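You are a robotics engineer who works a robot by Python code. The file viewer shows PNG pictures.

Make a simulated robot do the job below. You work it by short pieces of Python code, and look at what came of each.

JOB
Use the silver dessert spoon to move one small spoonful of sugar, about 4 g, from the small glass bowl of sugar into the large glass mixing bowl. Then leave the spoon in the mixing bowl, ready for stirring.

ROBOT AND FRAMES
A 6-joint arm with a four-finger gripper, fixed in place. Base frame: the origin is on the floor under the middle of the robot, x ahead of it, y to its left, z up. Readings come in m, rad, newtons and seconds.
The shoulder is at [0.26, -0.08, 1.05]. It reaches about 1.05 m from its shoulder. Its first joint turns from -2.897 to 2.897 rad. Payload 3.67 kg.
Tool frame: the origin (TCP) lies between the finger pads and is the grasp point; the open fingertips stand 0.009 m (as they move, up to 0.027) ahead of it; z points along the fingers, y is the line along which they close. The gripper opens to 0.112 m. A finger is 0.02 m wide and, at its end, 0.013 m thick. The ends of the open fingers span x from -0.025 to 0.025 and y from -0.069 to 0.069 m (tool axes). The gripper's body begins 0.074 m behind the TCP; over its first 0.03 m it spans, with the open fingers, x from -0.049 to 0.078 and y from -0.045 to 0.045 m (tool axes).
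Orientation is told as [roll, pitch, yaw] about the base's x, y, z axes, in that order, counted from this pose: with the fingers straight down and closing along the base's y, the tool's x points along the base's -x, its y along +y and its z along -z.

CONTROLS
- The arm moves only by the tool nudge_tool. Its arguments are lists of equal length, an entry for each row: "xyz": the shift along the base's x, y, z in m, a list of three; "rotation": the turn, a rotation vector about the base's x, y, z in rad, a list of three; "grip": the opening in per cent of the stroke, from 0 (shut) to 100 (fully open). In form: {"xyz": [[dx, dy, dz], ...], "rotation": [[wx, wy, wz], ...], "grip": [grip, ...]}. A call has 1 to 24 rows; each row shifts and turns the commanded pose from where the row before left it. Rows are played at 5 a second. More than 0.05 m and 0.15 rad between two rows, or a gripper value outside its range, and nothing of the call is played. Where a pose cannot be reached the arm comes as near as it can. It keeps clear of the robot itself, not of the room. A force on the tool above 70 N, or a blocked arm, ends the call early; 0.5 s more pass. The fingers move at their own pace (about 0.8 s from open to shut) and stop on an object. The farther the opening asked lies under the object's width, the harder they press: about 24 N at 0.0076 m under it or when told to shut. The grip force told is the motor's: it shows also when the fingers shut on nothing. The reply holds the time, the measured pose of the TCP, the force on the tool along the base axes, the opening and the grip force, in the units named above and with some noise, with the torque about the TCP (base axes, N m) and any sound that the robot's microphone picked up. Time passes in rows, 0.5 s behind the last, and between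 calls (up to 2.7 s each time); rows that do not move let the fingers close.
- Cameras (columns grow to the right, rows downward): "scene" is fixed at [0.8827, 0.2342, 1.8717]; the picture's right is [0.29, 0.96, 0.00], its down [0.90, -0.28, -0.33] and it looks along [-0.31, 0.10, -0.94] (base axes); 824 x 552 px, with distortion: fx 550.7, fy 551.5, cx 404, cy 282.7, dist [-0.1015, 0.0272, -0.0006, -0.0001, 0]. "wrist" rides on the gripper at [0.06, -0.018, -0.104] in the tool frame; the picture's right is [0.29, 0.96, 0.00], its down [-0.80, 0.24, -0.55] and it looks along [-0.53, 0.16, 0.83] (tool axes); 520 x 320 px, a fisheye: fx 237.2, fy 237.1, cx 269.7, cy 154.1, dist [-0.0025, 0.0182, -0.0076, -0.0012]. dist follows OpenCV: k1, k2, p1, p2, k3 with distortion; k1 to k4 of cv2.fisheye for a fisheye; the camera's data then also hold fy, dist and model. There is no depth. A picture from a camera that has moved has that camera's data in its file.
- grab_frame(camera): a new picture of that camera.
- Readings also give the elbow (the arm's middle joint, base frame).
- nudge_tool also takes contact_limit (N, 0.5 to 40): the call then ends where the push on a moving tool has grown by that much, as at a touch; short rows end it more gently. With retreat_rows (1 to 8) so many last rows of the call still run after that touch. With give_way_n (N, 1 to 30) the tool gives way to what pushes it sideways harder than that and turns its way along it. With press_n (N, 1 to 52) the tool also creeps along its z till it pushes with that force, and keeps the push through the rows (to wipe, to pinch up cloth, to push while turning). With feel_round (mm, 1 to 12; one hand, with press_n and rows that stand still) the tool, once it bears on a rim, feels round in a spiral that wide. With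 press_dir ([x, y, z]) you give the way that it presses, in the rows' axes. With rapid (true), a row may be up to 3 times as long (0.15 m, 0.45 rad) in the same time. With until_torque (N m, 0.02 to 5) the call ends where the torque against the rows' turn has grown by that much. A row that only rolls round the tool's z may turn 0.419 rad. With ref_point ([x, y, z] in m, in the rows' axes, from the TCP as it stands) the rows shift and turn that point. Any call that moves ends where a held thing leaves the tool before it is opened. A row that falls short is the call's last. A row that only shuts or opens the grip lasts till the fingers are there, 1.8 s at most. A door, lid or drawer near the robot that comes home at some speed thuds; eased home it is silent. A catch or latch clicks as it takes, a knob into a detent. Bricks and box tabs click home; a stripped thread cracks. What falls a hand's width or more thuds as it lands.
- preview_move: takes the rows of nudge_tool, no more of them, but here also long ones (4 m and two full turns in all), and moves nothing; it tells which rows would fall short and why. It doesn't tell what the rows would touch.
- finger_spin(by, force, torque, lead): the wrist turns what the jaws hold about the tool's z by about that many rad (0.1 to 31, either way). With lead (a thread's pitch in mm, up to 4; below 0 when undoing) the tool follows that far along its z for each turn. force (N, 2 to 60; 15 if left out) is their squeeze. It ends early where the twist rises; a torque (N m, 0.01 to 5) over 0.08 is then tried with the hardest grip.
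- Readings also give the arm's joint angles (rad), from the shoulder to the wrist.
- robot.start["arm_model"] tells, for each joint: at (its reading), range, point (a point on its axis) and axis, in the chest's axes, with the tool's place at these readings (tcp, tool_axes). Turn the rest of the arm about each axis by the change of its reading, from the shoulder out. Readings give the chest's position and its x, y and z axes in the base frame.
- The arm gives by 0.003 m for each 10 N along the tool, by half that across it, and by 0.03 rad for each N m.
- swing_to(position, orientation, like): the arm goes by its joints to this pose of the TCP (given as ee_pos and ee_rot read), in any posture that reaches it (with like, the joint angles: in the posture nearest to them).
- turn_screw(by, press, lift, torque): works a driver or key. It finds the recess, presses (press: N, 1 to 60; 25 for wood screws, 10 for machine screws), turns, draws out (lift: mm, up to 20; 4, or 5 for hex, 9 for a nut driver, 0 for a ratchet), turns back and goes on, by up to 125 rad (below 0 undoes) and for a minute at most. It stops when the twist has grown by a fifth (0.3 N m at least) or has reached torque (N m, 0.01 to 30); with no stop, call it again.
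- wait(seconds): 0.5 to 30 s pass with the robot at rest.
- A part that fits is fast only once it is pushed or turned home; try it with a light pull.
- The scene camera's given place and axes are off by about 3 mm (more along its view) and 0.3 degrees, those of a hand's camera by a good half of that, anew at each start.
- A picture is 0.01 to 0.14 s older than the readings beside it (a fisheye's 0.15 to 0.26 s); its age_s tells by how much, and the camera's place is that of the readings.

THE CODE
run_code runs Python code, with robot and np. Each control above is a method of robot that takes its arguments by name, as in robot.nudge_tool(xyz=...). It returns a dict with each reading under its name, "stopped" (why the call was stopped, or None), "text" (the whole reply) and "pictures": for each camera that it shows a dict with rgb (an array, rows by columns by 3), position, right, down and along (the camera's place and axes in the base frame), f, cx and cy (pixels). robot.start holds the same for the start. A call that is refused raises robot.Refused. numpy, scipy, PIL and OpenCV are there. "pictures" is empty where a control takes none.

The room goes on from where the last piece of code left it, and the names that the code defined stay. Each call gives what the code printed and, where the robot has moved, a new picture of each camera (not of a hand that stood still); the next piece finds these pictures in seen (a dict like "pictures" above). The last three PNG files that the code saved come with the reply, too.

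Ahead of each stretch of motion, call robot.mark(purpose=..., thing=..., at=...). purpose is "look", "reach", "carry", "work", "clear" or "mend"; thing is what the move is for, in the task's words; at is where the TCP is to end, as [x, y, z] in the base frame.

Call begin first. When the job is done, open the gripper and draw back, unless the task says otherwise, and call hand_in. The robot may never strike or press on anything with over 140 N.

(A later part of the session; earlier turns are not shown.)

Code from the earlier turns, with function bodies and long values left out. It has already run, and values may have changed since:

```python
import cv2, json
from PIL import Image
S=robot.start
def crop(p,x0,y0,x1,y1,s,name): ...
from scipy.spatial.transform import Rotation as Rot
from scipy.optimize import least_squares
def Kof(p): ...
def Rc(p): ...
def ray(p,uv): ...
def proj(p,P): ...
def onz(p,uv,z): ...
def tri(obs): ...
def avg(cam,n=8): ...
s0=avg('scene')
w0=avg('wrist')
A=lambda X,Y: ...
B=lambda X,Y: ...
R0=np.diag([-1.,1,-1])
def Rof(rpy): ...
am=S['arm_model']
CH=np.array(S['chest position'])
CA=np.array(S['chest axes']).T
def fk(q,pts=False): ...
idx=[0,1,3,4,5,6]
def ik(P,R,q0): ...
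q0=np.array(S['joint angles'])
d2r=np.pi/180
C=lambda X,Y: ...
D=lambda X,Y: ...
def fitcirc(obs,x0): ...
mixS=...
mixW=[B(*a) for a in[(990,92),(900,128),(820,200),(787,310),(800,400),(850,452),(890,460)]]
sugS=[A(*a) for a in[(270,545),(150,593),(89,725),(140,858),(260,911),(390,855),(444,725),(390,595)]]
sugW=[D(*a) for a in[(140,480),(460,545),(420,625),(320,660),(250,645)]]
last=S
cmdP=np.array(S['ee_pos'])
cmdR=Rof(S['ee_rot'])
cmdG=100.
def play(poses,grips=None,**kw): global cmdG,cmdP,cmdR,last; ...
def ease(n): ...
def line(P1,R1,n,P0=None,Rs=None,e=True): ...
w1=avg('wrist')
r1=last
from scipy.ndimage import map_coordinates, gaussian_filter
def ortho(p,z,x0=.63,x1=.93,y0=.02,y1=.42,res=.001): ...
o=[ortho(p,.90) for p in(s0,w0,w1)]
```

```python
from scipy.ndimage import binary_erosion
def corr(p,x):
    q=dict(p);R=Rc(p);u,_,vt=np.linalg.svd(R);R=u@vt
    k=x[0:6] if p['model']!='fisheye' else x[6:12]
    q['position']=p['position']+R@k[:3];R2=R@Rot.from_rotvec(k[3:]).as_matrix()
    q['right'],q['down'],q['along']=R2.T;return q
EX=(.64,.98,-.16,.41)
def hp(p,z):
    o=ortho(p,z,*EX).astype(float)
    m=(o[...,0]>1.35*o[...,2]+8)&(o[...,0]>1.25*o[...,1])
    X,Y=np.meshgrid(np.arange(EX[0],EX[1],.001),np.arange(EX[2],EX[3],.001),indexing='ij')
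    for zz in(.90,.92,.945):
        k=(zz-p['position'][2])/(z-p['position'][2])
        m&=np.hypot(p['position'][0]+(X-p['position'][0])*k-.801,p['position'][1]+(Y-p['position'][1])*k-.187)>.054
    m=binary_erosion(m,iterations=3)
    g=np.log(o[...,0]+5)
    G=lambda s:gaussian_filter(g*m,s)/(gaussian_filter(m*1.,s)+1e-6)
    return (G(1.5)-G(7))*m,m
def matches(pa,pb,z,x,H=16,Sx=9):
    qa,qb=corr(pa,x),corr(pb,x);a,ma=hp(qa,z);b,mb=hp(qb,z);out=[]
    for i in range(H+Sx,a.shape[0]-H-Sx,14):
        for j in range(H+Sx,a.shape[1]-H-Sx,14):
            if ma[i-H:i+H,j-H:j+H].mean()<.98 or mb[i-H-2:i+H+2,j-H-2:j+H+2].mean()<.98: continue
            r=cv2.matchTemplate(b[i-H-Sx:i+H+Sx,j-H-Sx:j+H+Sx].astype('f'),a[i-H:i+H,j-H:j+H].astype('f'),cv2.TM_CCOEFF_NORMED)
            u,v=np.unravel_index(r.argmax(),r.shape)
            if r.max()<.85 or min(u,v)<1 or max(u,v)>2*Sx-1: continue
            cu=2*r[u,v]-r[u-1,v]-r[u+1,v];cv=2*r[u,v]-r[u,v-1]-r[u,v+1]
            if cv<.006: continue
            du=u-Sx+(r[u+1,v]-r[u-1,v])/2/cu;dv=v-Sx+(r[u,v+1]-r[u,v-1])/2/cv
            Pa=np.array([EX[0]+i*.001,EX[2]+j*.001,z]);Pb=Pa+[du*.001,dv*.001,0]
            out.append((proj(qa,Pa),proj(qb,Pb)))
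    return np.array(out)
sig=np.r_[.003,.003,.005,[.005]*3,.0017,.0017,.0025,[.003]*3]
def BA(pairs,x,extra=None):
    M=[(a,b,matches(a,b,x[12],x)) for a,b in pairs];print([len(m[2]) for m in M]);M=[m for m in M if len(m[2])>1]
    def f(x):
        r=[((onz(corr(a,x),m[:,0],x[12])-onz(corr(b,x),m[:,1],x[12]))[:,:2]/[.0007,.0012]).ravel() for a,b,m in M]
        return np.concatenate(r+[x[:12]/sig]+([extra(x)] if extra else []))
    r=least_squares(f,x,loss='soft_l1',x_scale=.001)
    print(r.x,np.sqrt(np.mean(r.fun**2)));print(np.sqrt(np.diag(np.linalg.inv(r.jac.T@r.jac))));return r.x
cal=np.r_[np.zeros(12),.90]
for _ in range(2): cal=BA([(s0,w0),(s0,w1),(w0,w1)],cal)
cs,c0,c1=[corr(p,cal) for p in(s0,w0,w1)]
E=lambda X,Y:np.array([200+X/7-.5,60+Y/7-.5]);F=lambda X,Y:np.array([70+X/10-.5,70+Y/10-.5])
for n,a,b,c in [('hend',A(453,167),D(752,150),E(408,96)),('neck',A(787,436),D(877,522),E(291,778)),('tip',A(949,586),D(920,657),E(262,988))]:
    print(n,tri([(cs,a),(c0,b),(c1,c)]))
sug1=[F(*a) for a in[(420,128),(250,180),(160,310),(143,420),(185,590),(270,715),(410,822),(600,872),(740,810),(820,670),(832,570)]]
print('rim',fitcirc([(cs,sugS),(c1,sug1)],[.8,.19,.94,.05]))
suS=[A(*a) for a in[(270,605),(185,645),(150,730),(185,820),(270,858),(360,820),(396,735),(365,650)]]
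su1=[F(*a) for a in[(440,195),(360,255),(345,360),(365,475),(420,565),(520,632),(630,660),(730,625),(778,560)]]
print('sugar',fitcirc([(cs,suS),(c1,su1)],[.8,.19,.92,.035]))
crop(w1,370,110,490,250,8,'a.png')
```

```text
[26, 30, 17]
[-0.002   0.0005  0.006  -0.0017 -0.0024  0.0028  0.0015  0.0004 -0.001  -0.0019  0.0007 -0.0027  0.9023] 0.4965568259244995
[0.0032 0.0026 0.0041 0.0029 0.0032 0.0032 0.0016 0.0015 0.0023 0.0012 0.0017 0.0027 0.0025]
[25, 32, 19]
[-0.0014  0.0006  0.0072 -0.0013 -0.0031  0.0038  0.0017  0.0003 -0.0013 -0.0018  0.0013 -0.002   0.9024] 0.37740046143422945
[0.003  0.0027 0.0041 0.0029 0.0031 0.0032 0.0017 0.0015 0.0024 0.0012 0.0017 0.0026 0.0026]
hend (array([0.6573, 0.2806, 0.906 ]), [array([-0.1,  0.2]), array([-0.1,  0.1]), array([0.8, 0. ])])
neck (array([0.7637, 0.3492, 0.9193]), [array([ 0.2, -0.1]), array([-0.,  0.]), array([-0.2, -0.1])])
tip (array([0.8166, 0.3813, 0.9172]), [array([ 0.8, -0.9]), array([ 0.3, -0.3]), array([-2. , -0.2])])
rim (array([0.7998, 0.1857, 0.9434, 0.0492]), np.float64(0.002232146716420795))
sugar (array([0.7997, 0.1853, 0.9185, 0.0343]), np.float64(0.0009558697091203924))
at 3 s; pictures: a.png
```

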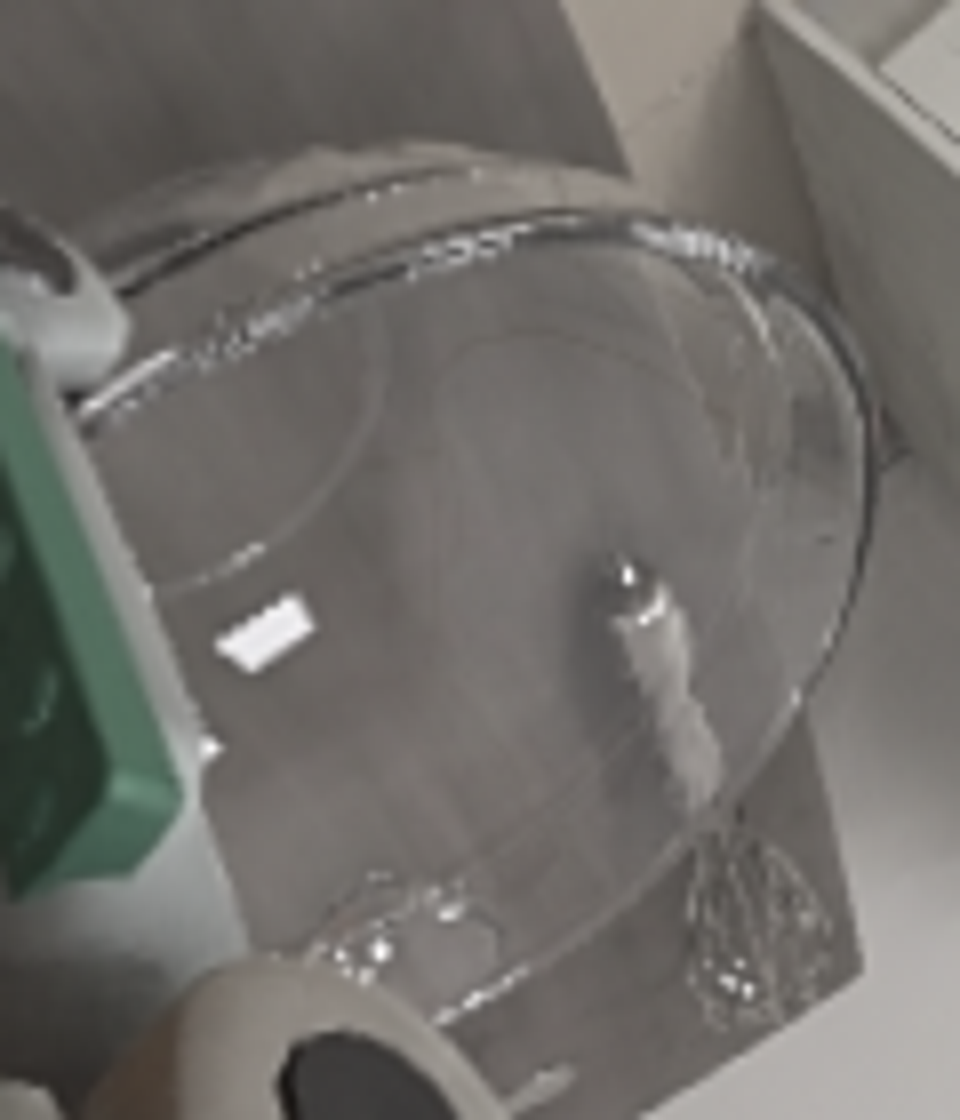

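```python
G=lambda X,Y:np.array([370+X/8-.5,110+Y/8-.5])
mix1=[G(*a) for a in[(100,380),(250,305),(400,245),(560,207),(720,228),(830,305),(880,450),(860,590),(800,715),(700,835),(520,982)]]
print('mix rim',fitcirc([(cs,mixS),(c1,mix1)],[.63,.55,.96,.1]))
mbS=[C(*a) for a in[(337,568),(335,660),(358,698),(543,757),(605,712),(630,655),(622,560),(585,510),(440,478),(382,498)]]
mb1=[G(*a) for a in[(170,590),(250,552),(330,478),(378,400),(385,340)]]
print('mix base',fitcirc([(cs,mbS),(c1,mb1)],[.63,.55,.87,.05]))
robot.mark(purpose='reach',thing='silver dessert spoon',at=[.7011,.3086,.93])
play(line([.7011,.3086,.948],Rof([0,0,.569]),7),list(np.linspace(38,28,7)))
s2=avg('scene');w2=avg('wrist');r2=last
crop(w2,0,0,520,320,3,'a.png')
```

```text
mix rim (array([0.6152, 0.5429, 0.9621, 0.1154]), np.float64(0.0037126764138169094))
mix base (array([0.6143, 0.5449, 0.8634, 0.05  ]), np.float64(0.0014497294324585103))
clock: 5.1
ee_pos: [0.6998, 0.3084, 0.948]
ee_rot: [-0.001, 0.001, 0.569]
force: [-0.2, 0.4, 0.2]
wrist_torque: [-0.02, 0.01, -0.01]
grip_width: 0.0326
grasp_force: 0.1
joint angles: [-0.843, 0.564, 0.0, 1.672, 0.0, 0.906, 0.274]
elbow: [0.4322, 0.1144, 1.3878]
joints allow a turn about the tool's z of: [2.618, -3.142]
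chest position: [0.2625, -0.0, 1.0493]
chest axes: [[1.0, 0.0, -0.0015], [0.0, 1.0, -0.0008], [0.0015, 0.0008, 1.0]]
at 5 s; pictures: scene, wrist, a.png
```

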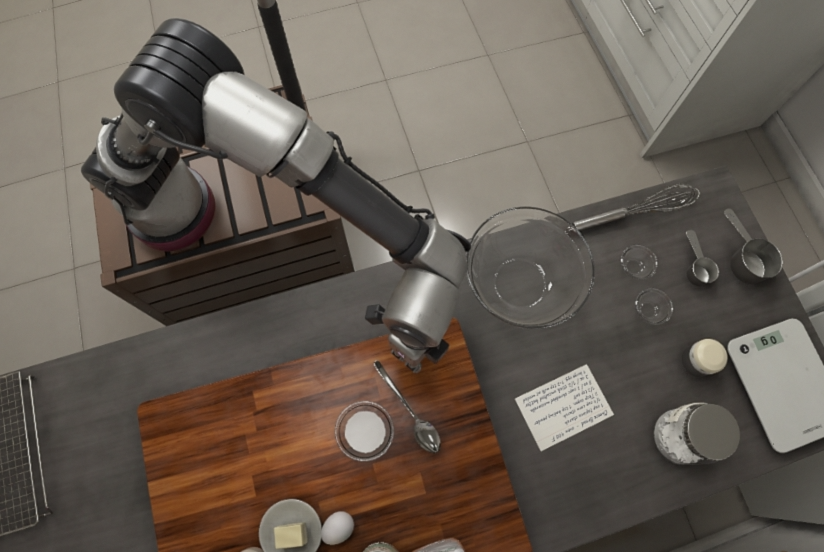

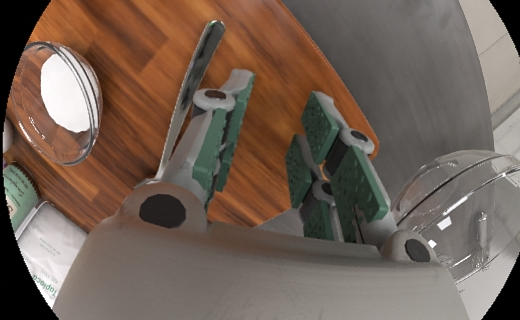

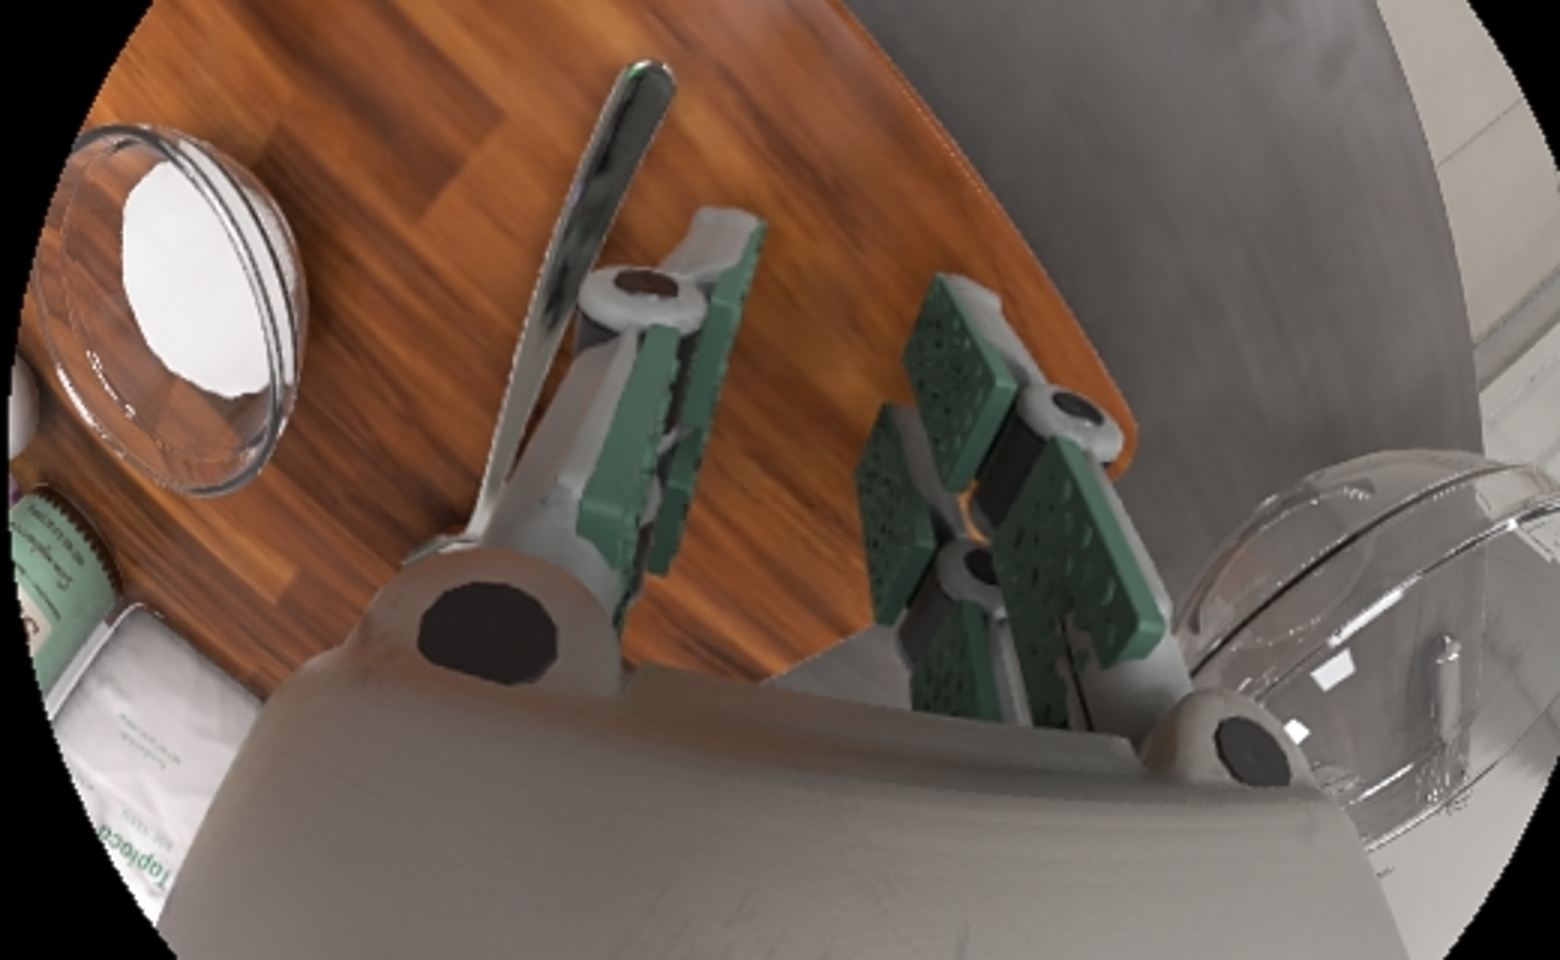

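```python
s2b=avg('scene');w2b=avg('wrist')
print('change while standing',np.abs(s2b['rgb'][350:460,360:450].astype(int)-s2['rgb'][350:460,360:450]).max())
for _ in range(2): cal=BA([(s0,w0),(s0,w1),(w0,w1),(s0,w2),(w1,w2),(w0,w2)],cal)
crop(s2b,320,310,520,480,6,'a.png')
crop(w2b,120,10,250,200,6,'b.png')
d=np.abs(s2b['rgb'].astype(int)-s0['rgb']).max(2);Image.fromarray(np.clip(d*4,0,255).astype('uint8')).save('c.png')
```

```text
change while standing 2
[25, 33, 17, 9, 1, 4]
[-0.0018  0.0006  0.     -0.0027 -0.0049  0.0077 -0.0007 -0.0004 -0.0042 -0.0028 -0.0003  0.0011  0.9018] 0.47642867475590195
[0.0032 0.0027 0.0029 0.003  0.0032 0.003  0.0011 0.0015 0.0026 0.001  0.0016 0.0022 0.003 ]
[20, 28, 15, 7, 1, 3]
[-0.0013  0.0007 -0.0001 -0.0029 -0.0057  0.0059 -0.0007 -0.0007 -0.0036 -0.0029 -0.0007 -0.0004  0.9014] 0.4571123063717222
[0.0031 0.0027 0.0031 0.003  0.0031 0.003  0.0012 0.0016 0.0027 0.001  0.0017 0.0022 0.0031]
at 5 s; pictures: a.png, b.png, c.png
```

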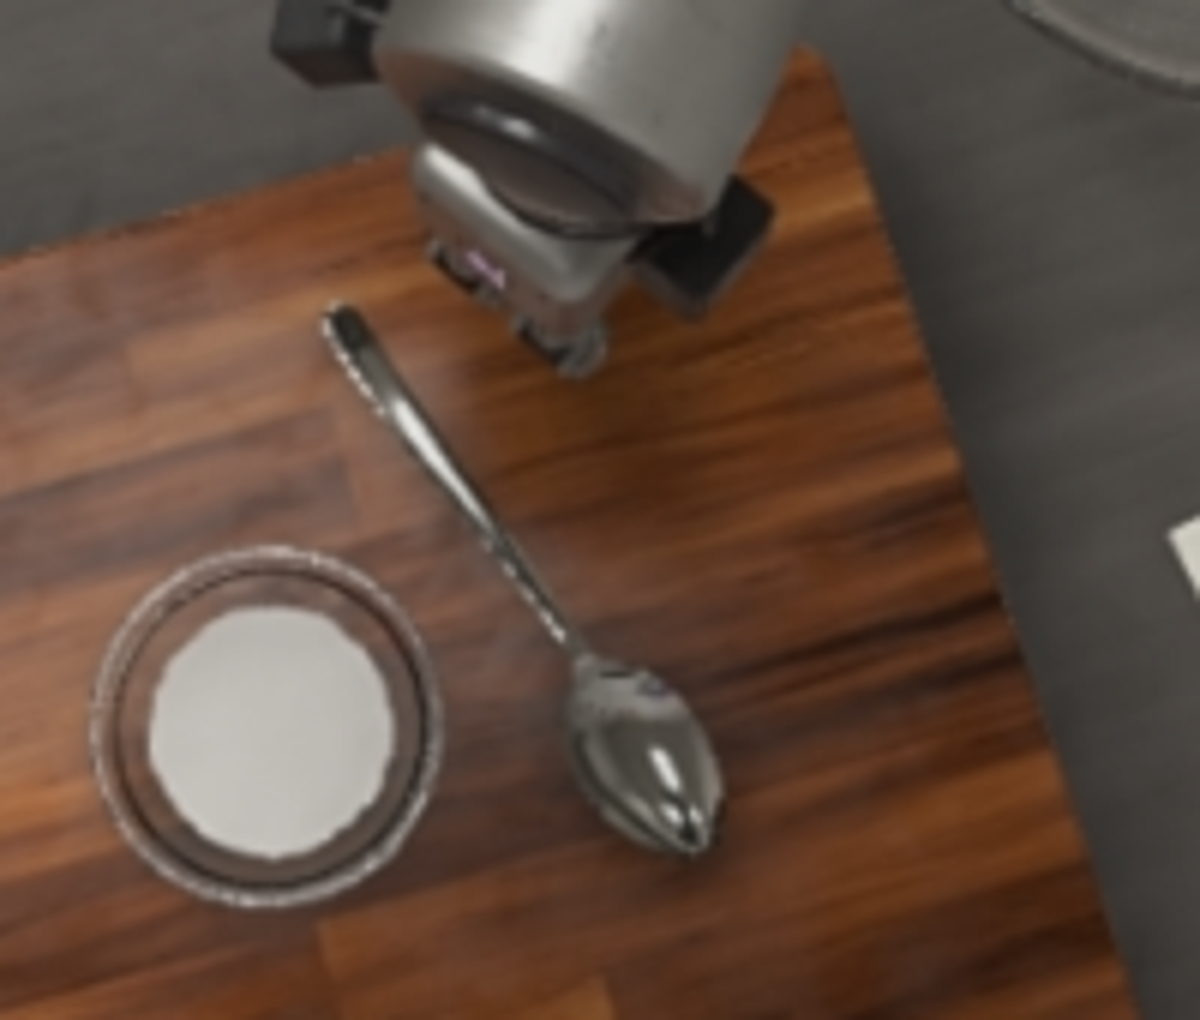

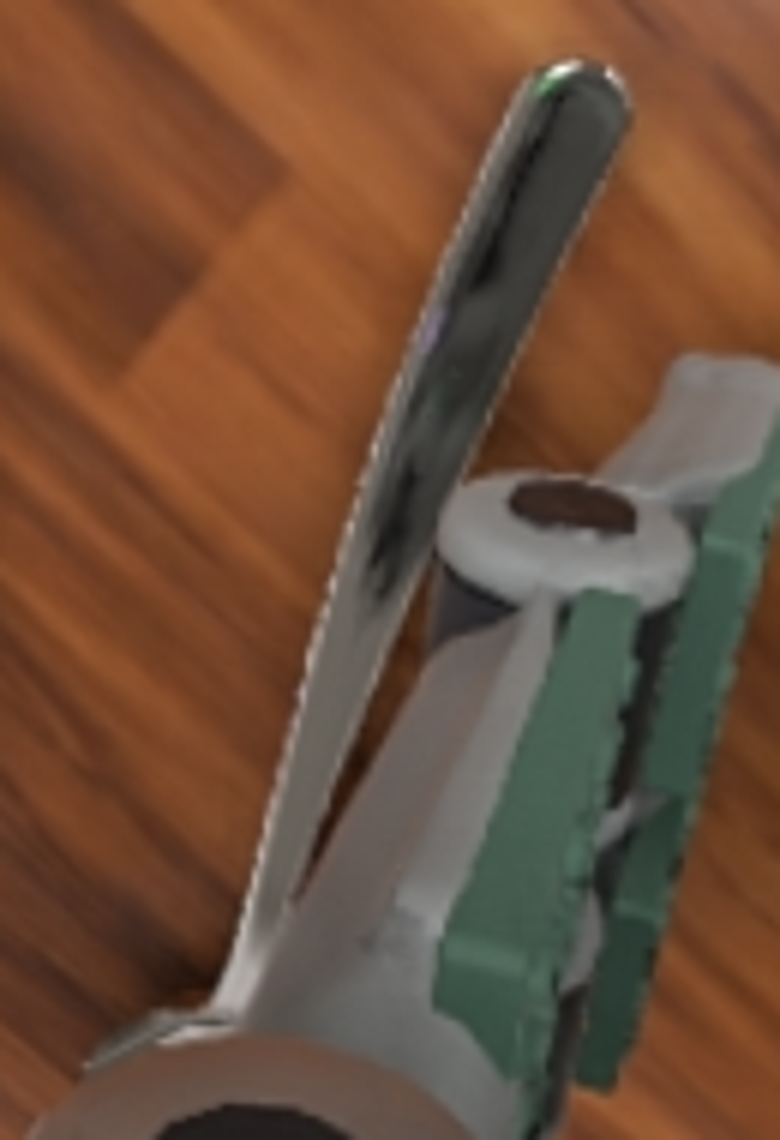

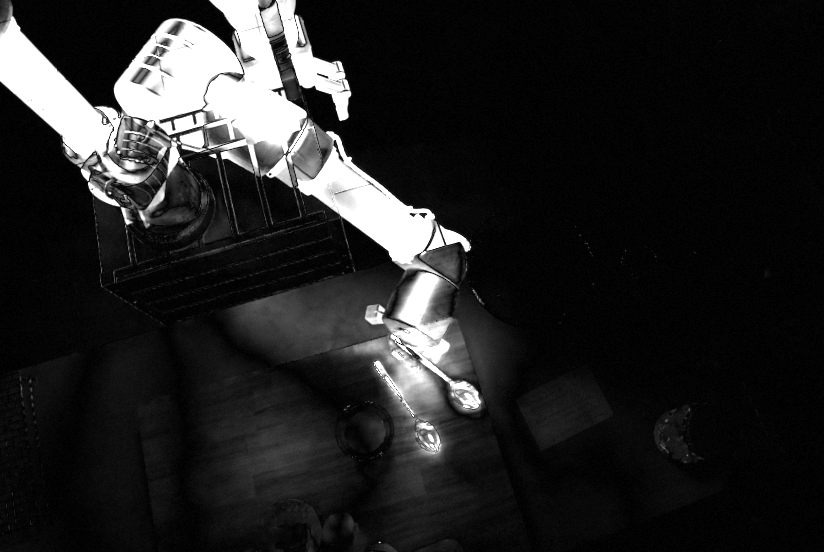

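```python
def matches(pa,pb,z,x):
    qa,qb=corr(pa,x),corr(pb,x);a,ma=hp(qa,z);b,mb=hp(qb,z)
    m=binary_erosion(ma&mb,iterations=3);I,J=np.nonzero(m);I,J=I[::3],J[::3]
    nz=lambda a,mm:a/np.sqrt(gaussian_filter(a*a,14)/(gaussian_filter(mm*1.,14)+1e-6)+1e-4)
    a=nz(a,ma);b=nz(b,mb);ci,cj=I.mean(),J.mean()
    def W(h,I,J):
        u,v=(I-ci)/100,(J-cj)/100
        return I+h[0]+h[1]*u+h[2]*v+u*(h[6]*u+h[7]*v),J+h[3]+h[4]*u+h[5]*v+v*(h[6]*u+h[7]*v)
    r=least_squares(lambda h:map_coordinates(b,W(h,I,J),order=1)-a[I,J],np.zeros(8)+.01,loss='soft_l1',f_scale=.4)
    k=np.random.RandomState(0).choice(len(I),25);i,j=I[k],J[k];i2,j2=W(r.x,i,j)
    mk=lambda i,j:np.c_[EX[0]+i*.001,EX[2]+j*.001,np.full(len(i),z)]
    print(r.x.round(2),np.corrcoef(r.fun+a[I,J],a[I,J])[0,1].round(2))
    return np.stack([proj(qa,mk(i,j)),proj(qb,mk(i2,j2))],1)
for _ in range(2): cal=BA([(s0,w0),(s0,w1),(w0,w1),(s0,w2),(w1,w2)],cal)
cs,c0,c1,c2=[corr(p,cal) for p in(s0,w0,w1,w2)]
H=lambda X,Y:np.array([120+X/6-.5,10+Y/6-.5])
for n,a,b,c in [('hend',A(453,167),D(752,150),E(408,96)),('neck',A(787,436),D(877,522),E(291,778)),('tip',A(949,586),D(920,657),E(255,988))]:
    print('old',n,tri([(cs,a),(c0,b),(c1,c)]))
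print('hend',tri([(cs,A(332,303)),(c2,H(594,62))]))
print('neck',tri([(cs,A(583,661)),(c2,H(226,1018))]))
print('tip',onz(cs,A(703,852),cal[12]+.014))
print('rim',fitcirc([(cs,sugS),(c1,sug1)],[.8,.19,.94,.05]))
print('sugar',fitcirc([(cs,suS),(c1,su1)],[.8,.19,.92,.035]))
crop(w2b,0,30,120,175,8,'a.png')
```

```text
[-0.01 -0.25  0.22 -0.23  0.1  -0.3  -0.21  0.18] 0.89
[ 0.34  0.4   0.21  0.12 -0.43  0.19  0.01  0.09] 0.95
[ 0.15  0.55 -0.08  0.37 -0.39  0.84  0.19  0.02] 0.92
[-0.14 -0.17 -0.14 -0.29  0.1  -0.3   0.06  0.07] 0.9
[-0.62 -0.75 -0.52  0.15  0.12 -0.59 -0.09 -0.28] 0.92
[25, 25, 25, 25, 25]
[-0.0045  0.0007 -0.0031 -0.0013 -0.0035  0.0142 -0.001  -0.0016 -0.0075 -0.0037 -0.0024  0.0057  0.9034] 0.5564045269281028
[0.0043 0.0026 0.0032 0.0028 0.0041 0.0033 0.0012 0.002  0.0021 0.0009 0.0017 0.0025 0.0027]
[ 0.01 -0.21  0.15 -0.28  0.21 -0.28 -0.17  0.21] 0.89
[ 0.07  0.3   0.11 -0.05 -0.2   0.09  0.02  0.18] 0.95
[-0.13  0.55 -0.1   0.3  -0.38  0.86  0.16 -0.02] 0.92
[ 0.05 -0.07 -0.19 -0.34  0.23 -0.4   0.02  0.15] 0.9
[-0.13 -0.55 -0.34  0.1   0.15 -0.48 -0.06 -0.11] 0.93
[25, 25, 25, 25, 25]
[-0.0044  0.0003 -0.0027 -0.001  -0.0044  0.0153 -0.0007 -0.0026 -0.0081 -0.004  -0.0029  0.0061  0.9036] 0.6164524484795837
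[0.0046 0.0025 0.0034 0.0028 0.0043 0.0037 0.0012 0.0023 0.0022 0.001  0.0019 0.0028 0.0029]
old hend (array([0.656 , 0.2751, 0.9069]), [array([-0.2,  0.2]), array([-0.1,  0. ]), array([0.7, 0.2])])
old neck (array([0.7641, 0.3433, 0.9205]), [array([ 0.2, -0.1]), array([0., 0.]), array([-0.3, -0.2])])
old tip (array([0.8181, 0.3748, 0.9188]), [array([ 0.7, -0.8]), array([ 0.1, -0.1]), array([-1.4, -0.2])])
hend (array([0.6819, 0.2317, 0.8915]), [array([1.5, 0. ]), array([-1.8, -3.5])])
neck (array([0.8054, 0.275 , 0.916 ]), [array([ 4.1, -2. ]), array([-7.5, -5.2])])
tip [0.867  0.2829 0.9176]
rim (array([0.7988, 0.1778, 0.945 , 0.0497]), np.float64(0.0021317258306014844))
sugar (array([0.7987, 0.1774, 0.9199, 0.0347]), np.float64(0.00111356751983277))
at 5 s; pictures: a.png
```

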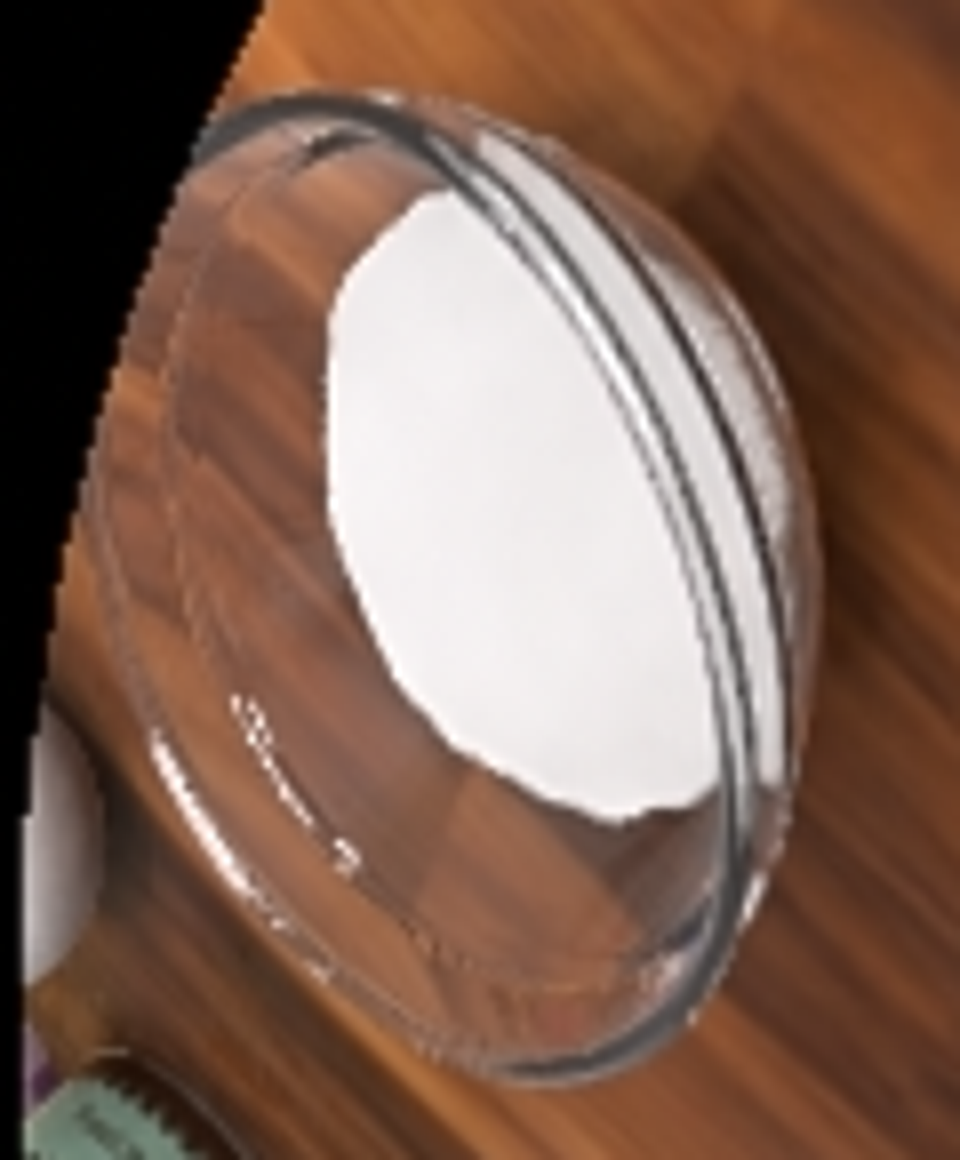

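```python
o=[ortho(corr(p,cal),cal[12],.64,.90,.12,.34,.0004) for p in(s2b,w2b,w2)]
Image.fromarray(np.hstack(o)).save('a.png')
print(w2['position'],w2b['position'],w2['age_s'],s2['age_s'])
print(H(594,62),A(332,303))
```

```text
[0.6592 0.2602 1.0512] [0.6592 0.2602 1.0512] 0.181 0.071
[218.5     19.8333] [374.8333 360.    ]
at 5 s; pictures: a.png
```

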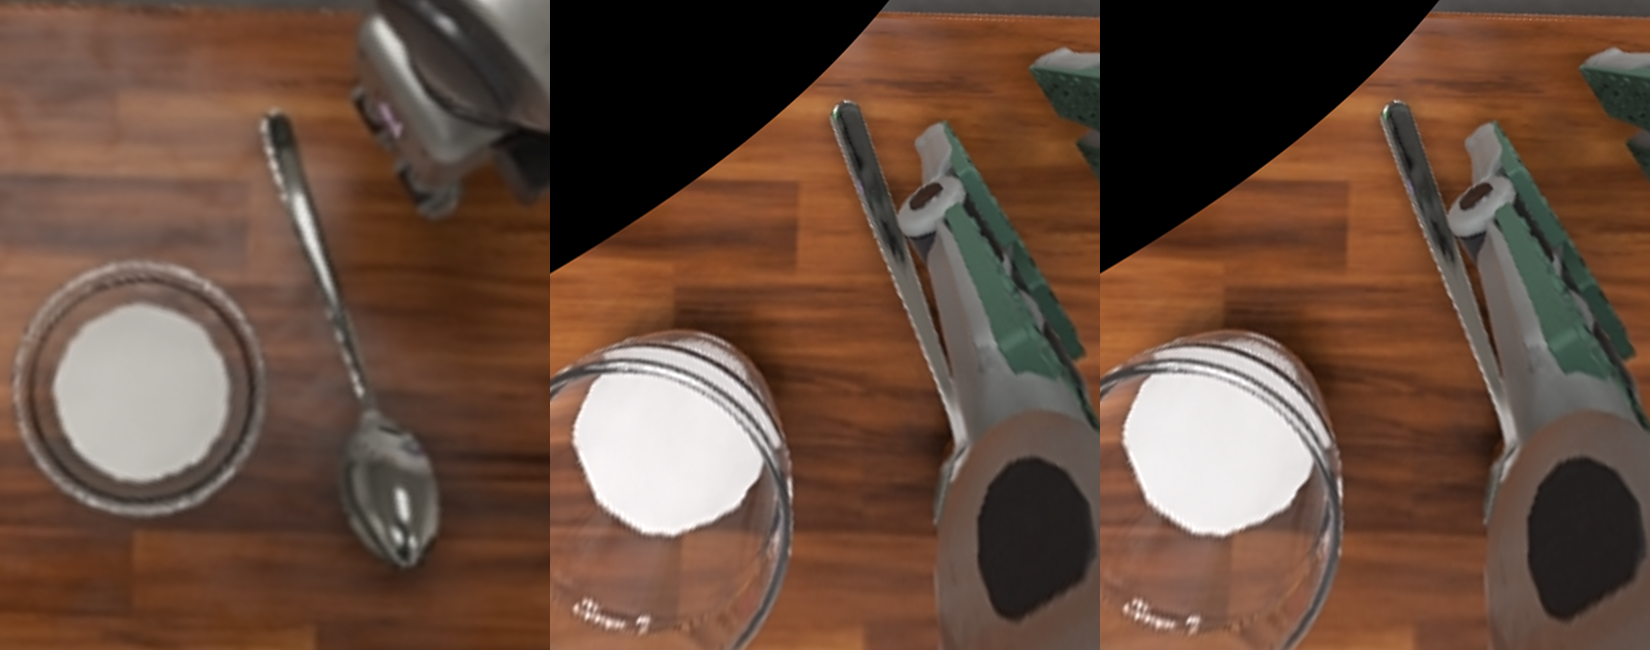

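```python
last=robot.wait(seconds=1.0);print(last['text'])
s3=avg('scene');w3=avg('wrist');r3=last
o=[ortho(corr(p,cal),cal[12],.64,.90,.12,.34,.0004) for p in(s2b,s3,w3)]
Image.fromarray(np.hstack(o)).save('a.png')
crop(s3,320,310,520,480,6,'b.png')
crop(w3,120,10,250,200,6,'c.png')
```

```text
clock: 6.1
ee_pos: [0.6996, 0.3084, 0.9482]
ee_rot: [-0.001, 0.001, 0.569]
force: [0.3, 0.1, 0.1]
mean force: [0.07, -0.61, 0.08]
wrist_torque: [0.02, 0.01, 0.03]
grip_width: 0.0326
grasp_force: 0.1
joint angles: [-0.843, 0.562, 0.0, 1.672, 0.0, 0.906, 0.276]
elbow: [0.4322, 0.1144, 1.3878]
chest position: [0.2625, -0.0, 1.0493]
chest axes: [[1.0, 0.0, -0.0015], [0.0, 1.0, -0.0008], [0.0015, 0.0008, 1.0]]
at 6 s; pictures: scene, wrist, a.png, b.png, c.png
```

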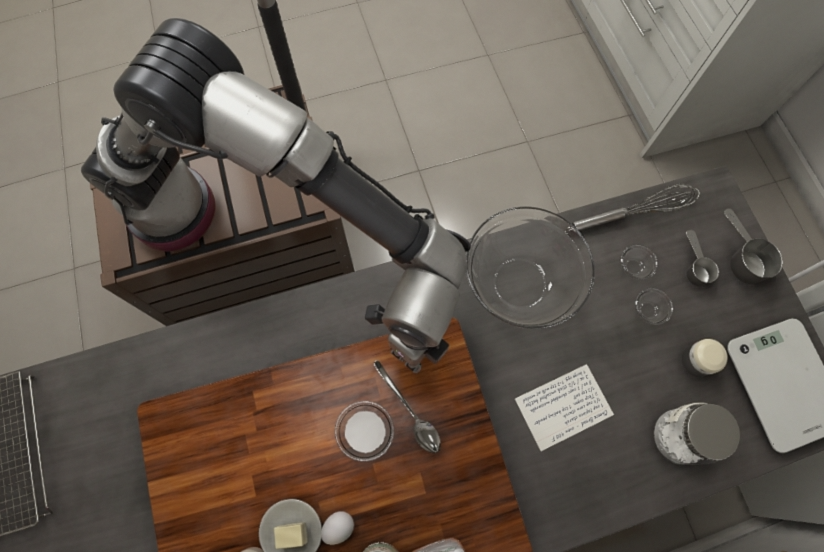

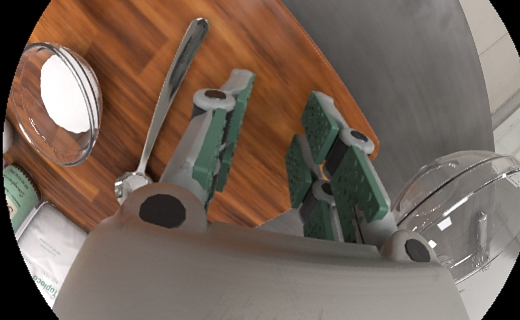

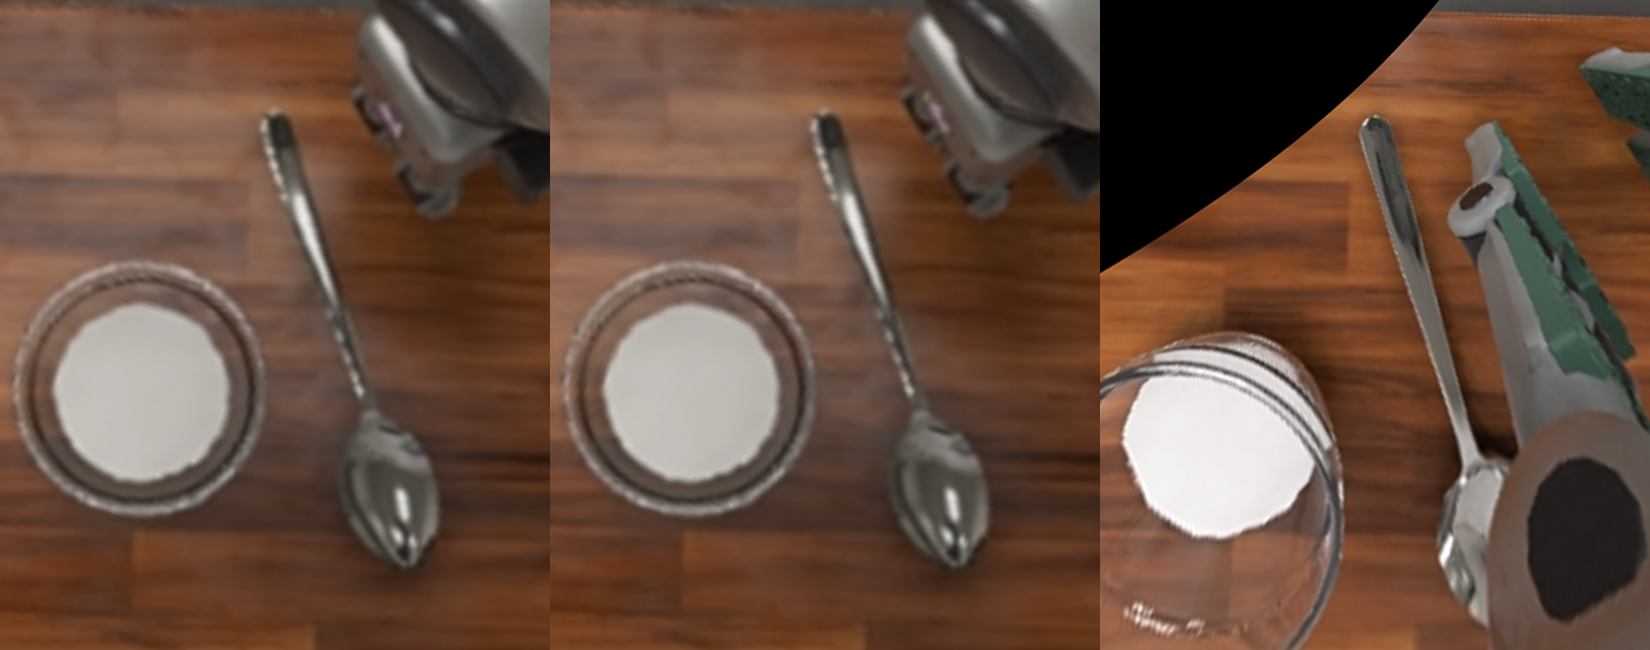

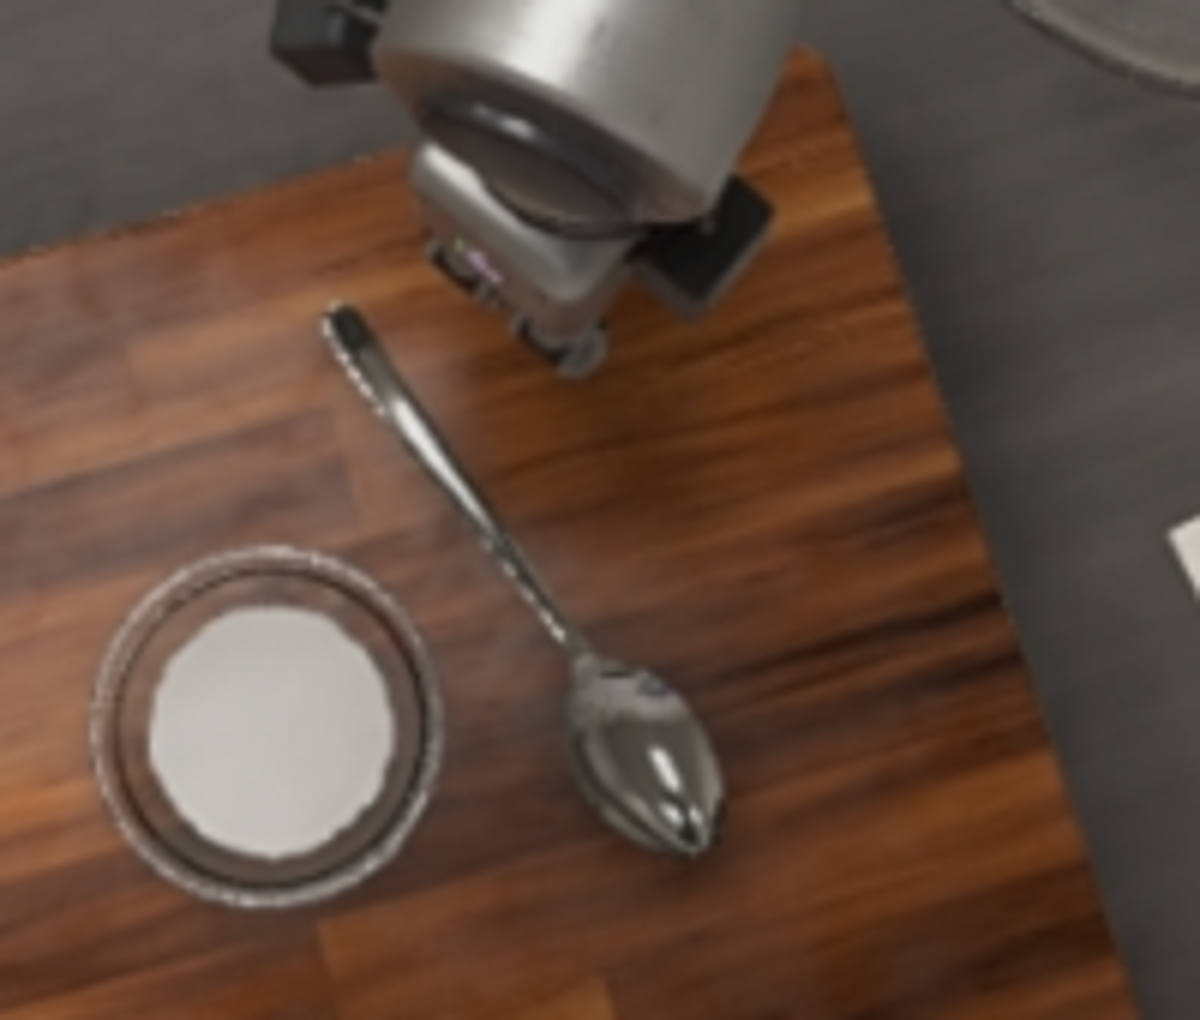

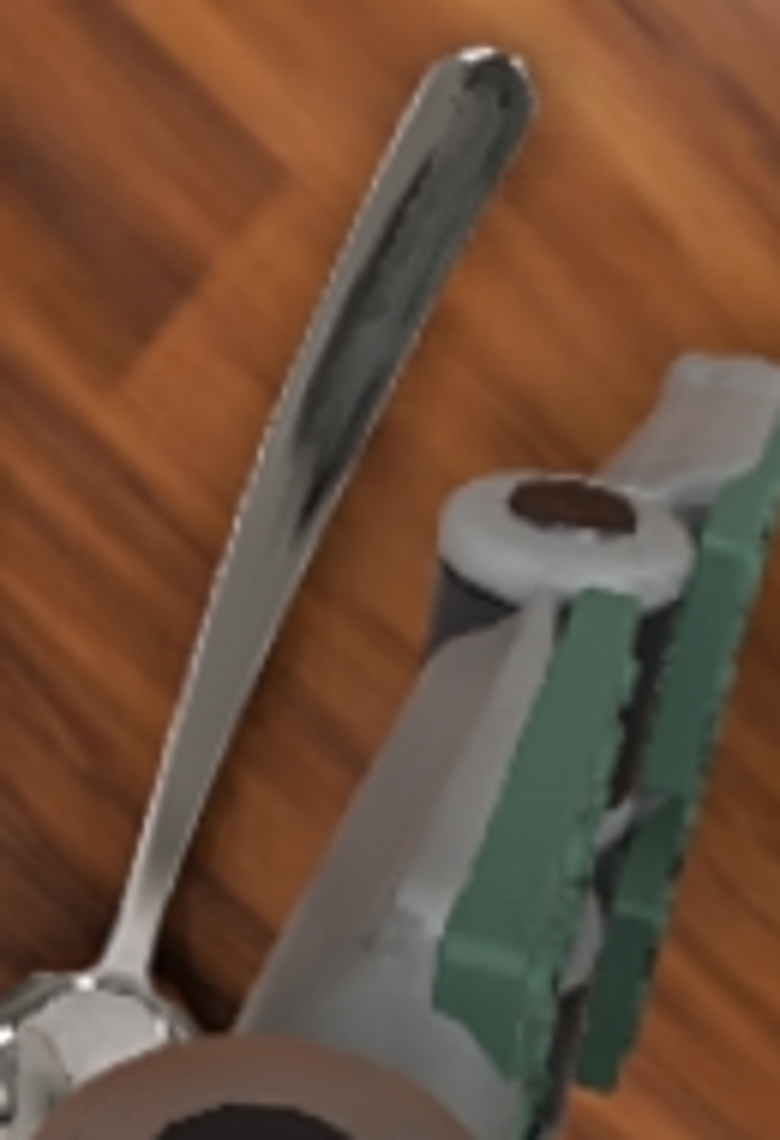

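```python
T3=lambda X,Y:np.array([X/3-.5,Y/3-.5])
def toolpts(r,pts): return np.array(r['ee_pos'])+np.array(pts)@Rof(r['ee_rot']).T
FT=[(w0,S,0,[(.025,1,1148,372),(.005,1,1096,455),(-.005,1,1072,496),(-.025,1,1029,565),(.025,-1,529,193),(.005,-1,520,298),(-.005,-1,509,352)]),
    (w1,r1,1,[(.025,1,972,284),(.005,1,931,367),(-.005,1,913,412),(-.025,1,880,484),(.025,-1,736,214)]),
    (w2,r2,2,[(.025,1,940,273),(.005,1,902,357),(-.005,1,884,404),(-.025,1,855,474),(.025,-1,768,221)])]
for w,r,k,L in FT:
    for x,sg,X,Y in L: print(k,x,sg,(proj(w,toolpts(r,[x,sg*r['grip_width']/2,[.009,.026,.0265][k]]))-T3(X,Y)).round(1))
def corr(p,x):
    q=dict(p);R=Rc(p);u,_,vt=np.linalg.svd(R);R=u@vt
    fish=p['model']=='fisheye'
    k=x[6:12] if fish else x[0:6]
    if fish and 'vid' in p: k=k+x[18+6*p['vid']:24+6*p['vid']]
    sc=1+(x[14] if fish else x[13]);q['f']=p['f']*sc;q['fy']=p['fy']*sc
    q['position']=p['position']+R@k[:3];R2=R@Rot.from_rotvec(k[3:]).as_matrix()
    q['right'],q['down'],q['along']=R2.T;return q
w0['vid']=0;w1['vid']=1;w3['vid']=2
def extra(x):
    out=[x[13:15]/.004,[(x[15]-.009)/.0007,(x[16]-.026)/.002,(x[17]-.0265)/.001],(x[18:].reshape(-1,6)/np.r_[[.0003]*3,[.0007]*3]).ravel()]
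    for w,r,k,L in FT:
        ww={a:b for a,b in w.items() if a!='vid'};L=np.array(L)
        P=toolpts(r,np.c_[L[:,0],L[:,1]*r['grip_width']/2,np.full(len(L),x[15+k])])
        out.append(((proj(corr(ww,x),P)-(L[:,2:]/3-.5))/1.5).ravel())
    return np.concatenate(out)
cal=np.r_[np.zeros(12),.902,0,0,.009,.026,.0265,np.zeros(18)];cal[4]=-.004
for _ in range(2): cal=BA([(s0,w0),(s0,w1),(s0,w3),(w1,w3)],cal,extra)
cs,c0,c1,c3=[corr(p,cal) for p in(s0,w0,w1,w3)]
for n,a,b,c in [('hend',A(453,167),D(752,150),E(408,96)),('neck',A(787,436),D(877,522),E(291,778)),('tip',A(949,586),D(920,657),E(255,988))]:
    print('old',n,tri([(cs,a),(c0,b),(c1,c)]))
print('hend',tri([(cs,A(332,303)),(c3,H(500,48))]))
print('neck',tri([(cs,A(583,661)),(c3,H(122,978))]))
print('tip',onz(cs,A(703,852),cal[12]+.014))
J8=lambda X,Y:np.array([X/8-.5,30+Y/8-.5])
sug3=[J8(*a) for a in[(310,88),(215,125),(125,330),(82,490),(120,690),(200,865),(330,1005),(560,1090),(690,1030),(752,900),(745,690),(650,400),(520,205)]]
su3=[J8(*a) for a in[(430,203),(340,290),(326,400),(328,510),(385,670),(455,748),(610,820),(715,795)]]
print('rim',fitcirc([(cs,sugS),(c1,sug1),(c3,sug3)],[.8,.19,.94,.05]))
print('sugar',fitcirc([(cs,suS),(c1,su1),(c3,su3)],[.8,.19,.92,.035]))
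```

```text
0 0.025 1 [-2.9 -0.3]
0 0.005 1 [-1.   0.3]
0 -0.005 1 [-0.5 -0.4]
0 -0.025 1 [-0.4  0.1]
0 0.025 -1 [3.4 1. ]
0 0.005 -1 [1.4 1.9]
0 -0.005 -1 [3.3 0.3]
1 0.025 1 [-5.   1.8]
1 0.005 1 [-3.3  3.2]
1 -0.005 1 [-3.   1.7]
1 -0.025 1 [-2.5  2.3]
1 0.025 -1 [-0.9  3.1]
2 0.025 1 [-2.6  2.4]
2 0.005 1 [-1.6  3.9]
2 -0.005 1 [-1.   1.9]
2 -0.025 1 [-1.4  3.4]
2 0.025 -1 [0.1 3.5]
[-1.21 -1.38  0.69 -3.41 -0.09 -1.5  -0.12  0.05] 0.9
[-0.27 -1.16  0.6  -1.74 -0.82 -0.92 -0.04  0.02] 0.94
[-1.17 -2.56  0.01 -2.27 -0.64 -1.73 -0.13 -0.25] 0.86
[-0.64 -1.41 -0.6   1.1   0.35 -1.11 -0.2  -0.34] 0.92
[25, 25, 25, 25]
[-0.0011  0.0015  0.0029 -0.005  -0.0015  0.0028 -0.0009  0.0002  0.0022 -0.0029  0.0033 -0.0025  0.8974  0.0016 -0.0004  0.0083  0.0266  0.0274  0.0001
 -0.     -0.0001  0.      0.0002 -0.0001 -0.0003 -0.      0.0004  0.0006  0.0002 -0.0003  0.0001  0.     -0.0003 -0.0006 -0.0003  0.0003] 0.45757800086786676
[0.0027 0.0031 0.004  0.0033 0.0027 0.0028 0.0004 0.0005 0.0012 0.0011 0.0015 0.0024 0.0015 0.0038 0.0022 0.0009 0.0012 0.0011 0.0003 0.0003 0.0003 0.0006
 0.0007 0.0007 0.0003 0.0003 0.0005 0.0008 0.0007 0.0006 0.0003 0.0003 0.0004 0.0009 0.0007 0.0007]
[ 0.07 -0.23  0.21 -0.46  0.26 -0.24 -0.26  0.19] 0.89
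[ 0.04  0.09  0.03 -0.07 -0.11  0.04 -0.09  0.07] 0.94
[ 0.06 -0.07 -0.15 -0.23  0.36  0.27 -0.08  0.15] 0.88
[ 0.07 -0.21 -0.13  0.12  0.25 -0.28 -0.04  0.  ] 0.93
[25, 25, 25, 25]
[-0.0015  0.0018  0.0021 -0.0045 -0.0014  0.0028 -0.0009  0.0003  0.0025 -0.0027  0.0032 -0.0026  0.8976  0.0014 -0.0024  0.0083  0.0266  0.0274  0.0001
 -0.     -0.0001 -0.      0.0003 -0.0004 -0.0003 -0.0001  0.0006  0.0005  0.0003 -0.0003  0.0001  0.     -0.0003 -0.0004 -0.0005  0.0006] 0.4524572553481881
[0.0028 0.0032 0.0039 0.0034 0.0028 0.0029 0.0004 0.0005 0.0012 0.0011 0.0015 0.0024 0.0015 0.0036 0.0025 0.0009 0.0013 0.0012 0.0003 0.0003 0.0003 0.0006
 0.0008 0.0007 0.0003 0.0003 0.0005 0.0007 0.0007 0.0006 0.0003 0.0003 0.0005 0.0008 0.0008 0.0008]
old hend (array([0.6613, 0.2808, 0.9012]), [array([-0.3,  0.3]), array([-0. ,  0.1]), array([0.7, 0.1])])
old neck (array([0.7683, 0.3499, 0.9145]), [array([ 0. , -0.1]), array([ 0.1, -0. ]), array([-0.2, -0.1])])
old tip (array([0.8219, 0.382 , 0.9127]), [array([ 0.6, -0.6]), array([ 0.2, -0.2]), array([-1.4, -0.1])])
hend (array([0.6905, 0.2351, 0.9044]), [array([-0.1, -0. ]), array([0.1, 0.3])])
neck (array([0.8118, 0.2747, 0.914 ]), [array([ 0.1, -0. ]), array([-0.1, -0.1])])
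tip [0.8718 0.291  0.9116]
rim (array([0.8051, 0.1857, 0.9387, 0.0495]), np.float64(0.006063189359969315))
sugar (array([0.8047, 0.1848, 0.9134, 0.0345]), np.float64(0.0013280965655452642))
at 6 s; pictures: none, as the robot has not moved
```

```python
def onplane(p,uv,P0,n):
    d=np.atleast_2d(ray(p,uv));n=np.array(n);return (p['position']+d*(((np.array(P0)-p['position'])@n)/(d@n))[:,None]).squeeze()
Rt=Rof(r3['ee_rot']);Pt=np.array(r3['ee_pos'])
for X,Y in[(580,300),(707,305),(643,268),(660,265),(695,210),(575,350),(490,530)]:
    print((X,Y),(onplane(c3,T3(X,Y),toolpts(r3,[.025,0,0]),Rt[:,0])-Pt)@Rt)
he=onz(c3,H(500,48),.902);nk=np.array([.8118,.2747,.914]);print(he)
u=nk-he;u[2]=0;u/=np.linalg.norm(u);v=np.array([-u[1],u[0],0]);print('yaw',np.arctan2(u[1],u[0]))
im=w3['rgb'].astype(float);sat=(im[...,0]-im[...,2])/(im[...,0]+im[...,2]+10)
for row in range(26,172,8):
    us=np.arange(125,215,.1);s_=map_coordinates(sat,[np.full(len(us),row),us],order=1)<.22
    uc=np.interp(row,[20,60,100,140,172],[203,182,165,149,140]);ok=s_&(np.abs(us-uc)<14)
    a,b=us[ok].min(),us[ok].max();P=onplane(c3,((a+b)/2,row),he,v)
    e=onz(c3,[(a,row),(b,row)],P[2]);print(row,'s %.4f z %.4f w %.4f'%((P-he)@u,P[2]-cal[12],(e[1]-e[0])@v))
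print('bowl rel',(np.array([.805,.185,0])-he)@np.array([u,v]).T)
```

```text
(580, 300) [ 0.025  -0.0363 -0.0273]
(707, 305) [ 0.025  -0.0221 -0.0196]
(643, 268) [ 0.025  -0.0319 -0.0124]
(660, 265) [ 0.025  -0.0301 -0.0097]
(695, 210) [ 0.025  -0.0301  0.0225]
(575, 350) [ 0.025  -0.0333 -0.0393]
(490, 530) [ 0.025  -0.0316 -0.0669]
[0.6909 0.2345 0.902 ]
yaw 0.32069946219521583
26 s 0.0060 z 0.0046 w 0.0120
34 s 0.0118 z 0.0029 w 0.0130
42 s 0.0174 z 0.0040 w 0.0123
50 s 0.0232 z 0.0044 w 0.0120
58 s 0.0289 z 0.0054 w 0.0116
66 s 0.0350 z 0.0049 w 0.0118
74 s 0.0408 z 0.0059 w 0.0118
82 s 0.0468 z 0.0067 w 0.0113
90 s 0.0530 z 0.0069 w 0.0109
98 s 0.0592 z 0.0078 w 0.0101
106 s 0.0654 z 0.0089 w 0.0098
114 s 0.0721 z 0.0094 w 0.0093
122 s 0.0791 z 0.0098 w 0.0086
130 s 0.0860 z 0.0107 w 0.0080
138 s 0.0932 z 0.0116 w 0.0074
146 s 0.1004 z 0.0129 w 0.0069
154 s 0.1085 z 0.0135 w 0.0066
162 s 0.1161 z 0.0152 w 0.0066
170 s 0.1243 z 0.0165 w 0.0083
bowl rel [ 0.0927 -0.083 ]
at 6 s; pictures: none, as the robot has not moved
```

```python
gp=np.array([.7386,.2504,.937])
robot.mark(purpose='reach',thing='silver dessert spoon',at=[.7386,.2504,.926])
ps=line([gp[0],gp[1],.948],Rof([0,0,.318]),7)
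ps=[(np.r_[p[:2],z],r) for (p,r),z in zip(ps+ps[-1:],[.9495,.952,.953,.953,.951,.946,.940,.937])]
play(ps,list(np.linspace(27,23,8)))
s4=avg('scene');w4=avg('wrist');r4=last
crop(w4,150,20,390,240,5,'a.png')
```

```text
clock: 8.0
ee_pos: [0.7378, 0.2501, 0.9388]
ee_rot: [0.002, 0.003, 0.323]
force: [0.3, 0.3, -0.5]
wrist_torque: [-0.02, 0.01, -0.02]
grip_width: 0.0255
grasp_force: 0.0
joint angles: [-0.724, 0.564, 0.0, 1.703, 0.003, 0.876, 0.4]
elbow: [0.4542, 0.092, 1.3855]
joints allow a turn about the tool's z of: [2.618, -3.316]
chest position: [0.2625, -0.0001, 1.0493]
chest axes: [[1.0, 0.0, -0.0016], [0.0, 1.0, -0.0007], [0.0016, 0.0007, 1.0]]
at 8 s; pictures: scene, wrist, a.png
```

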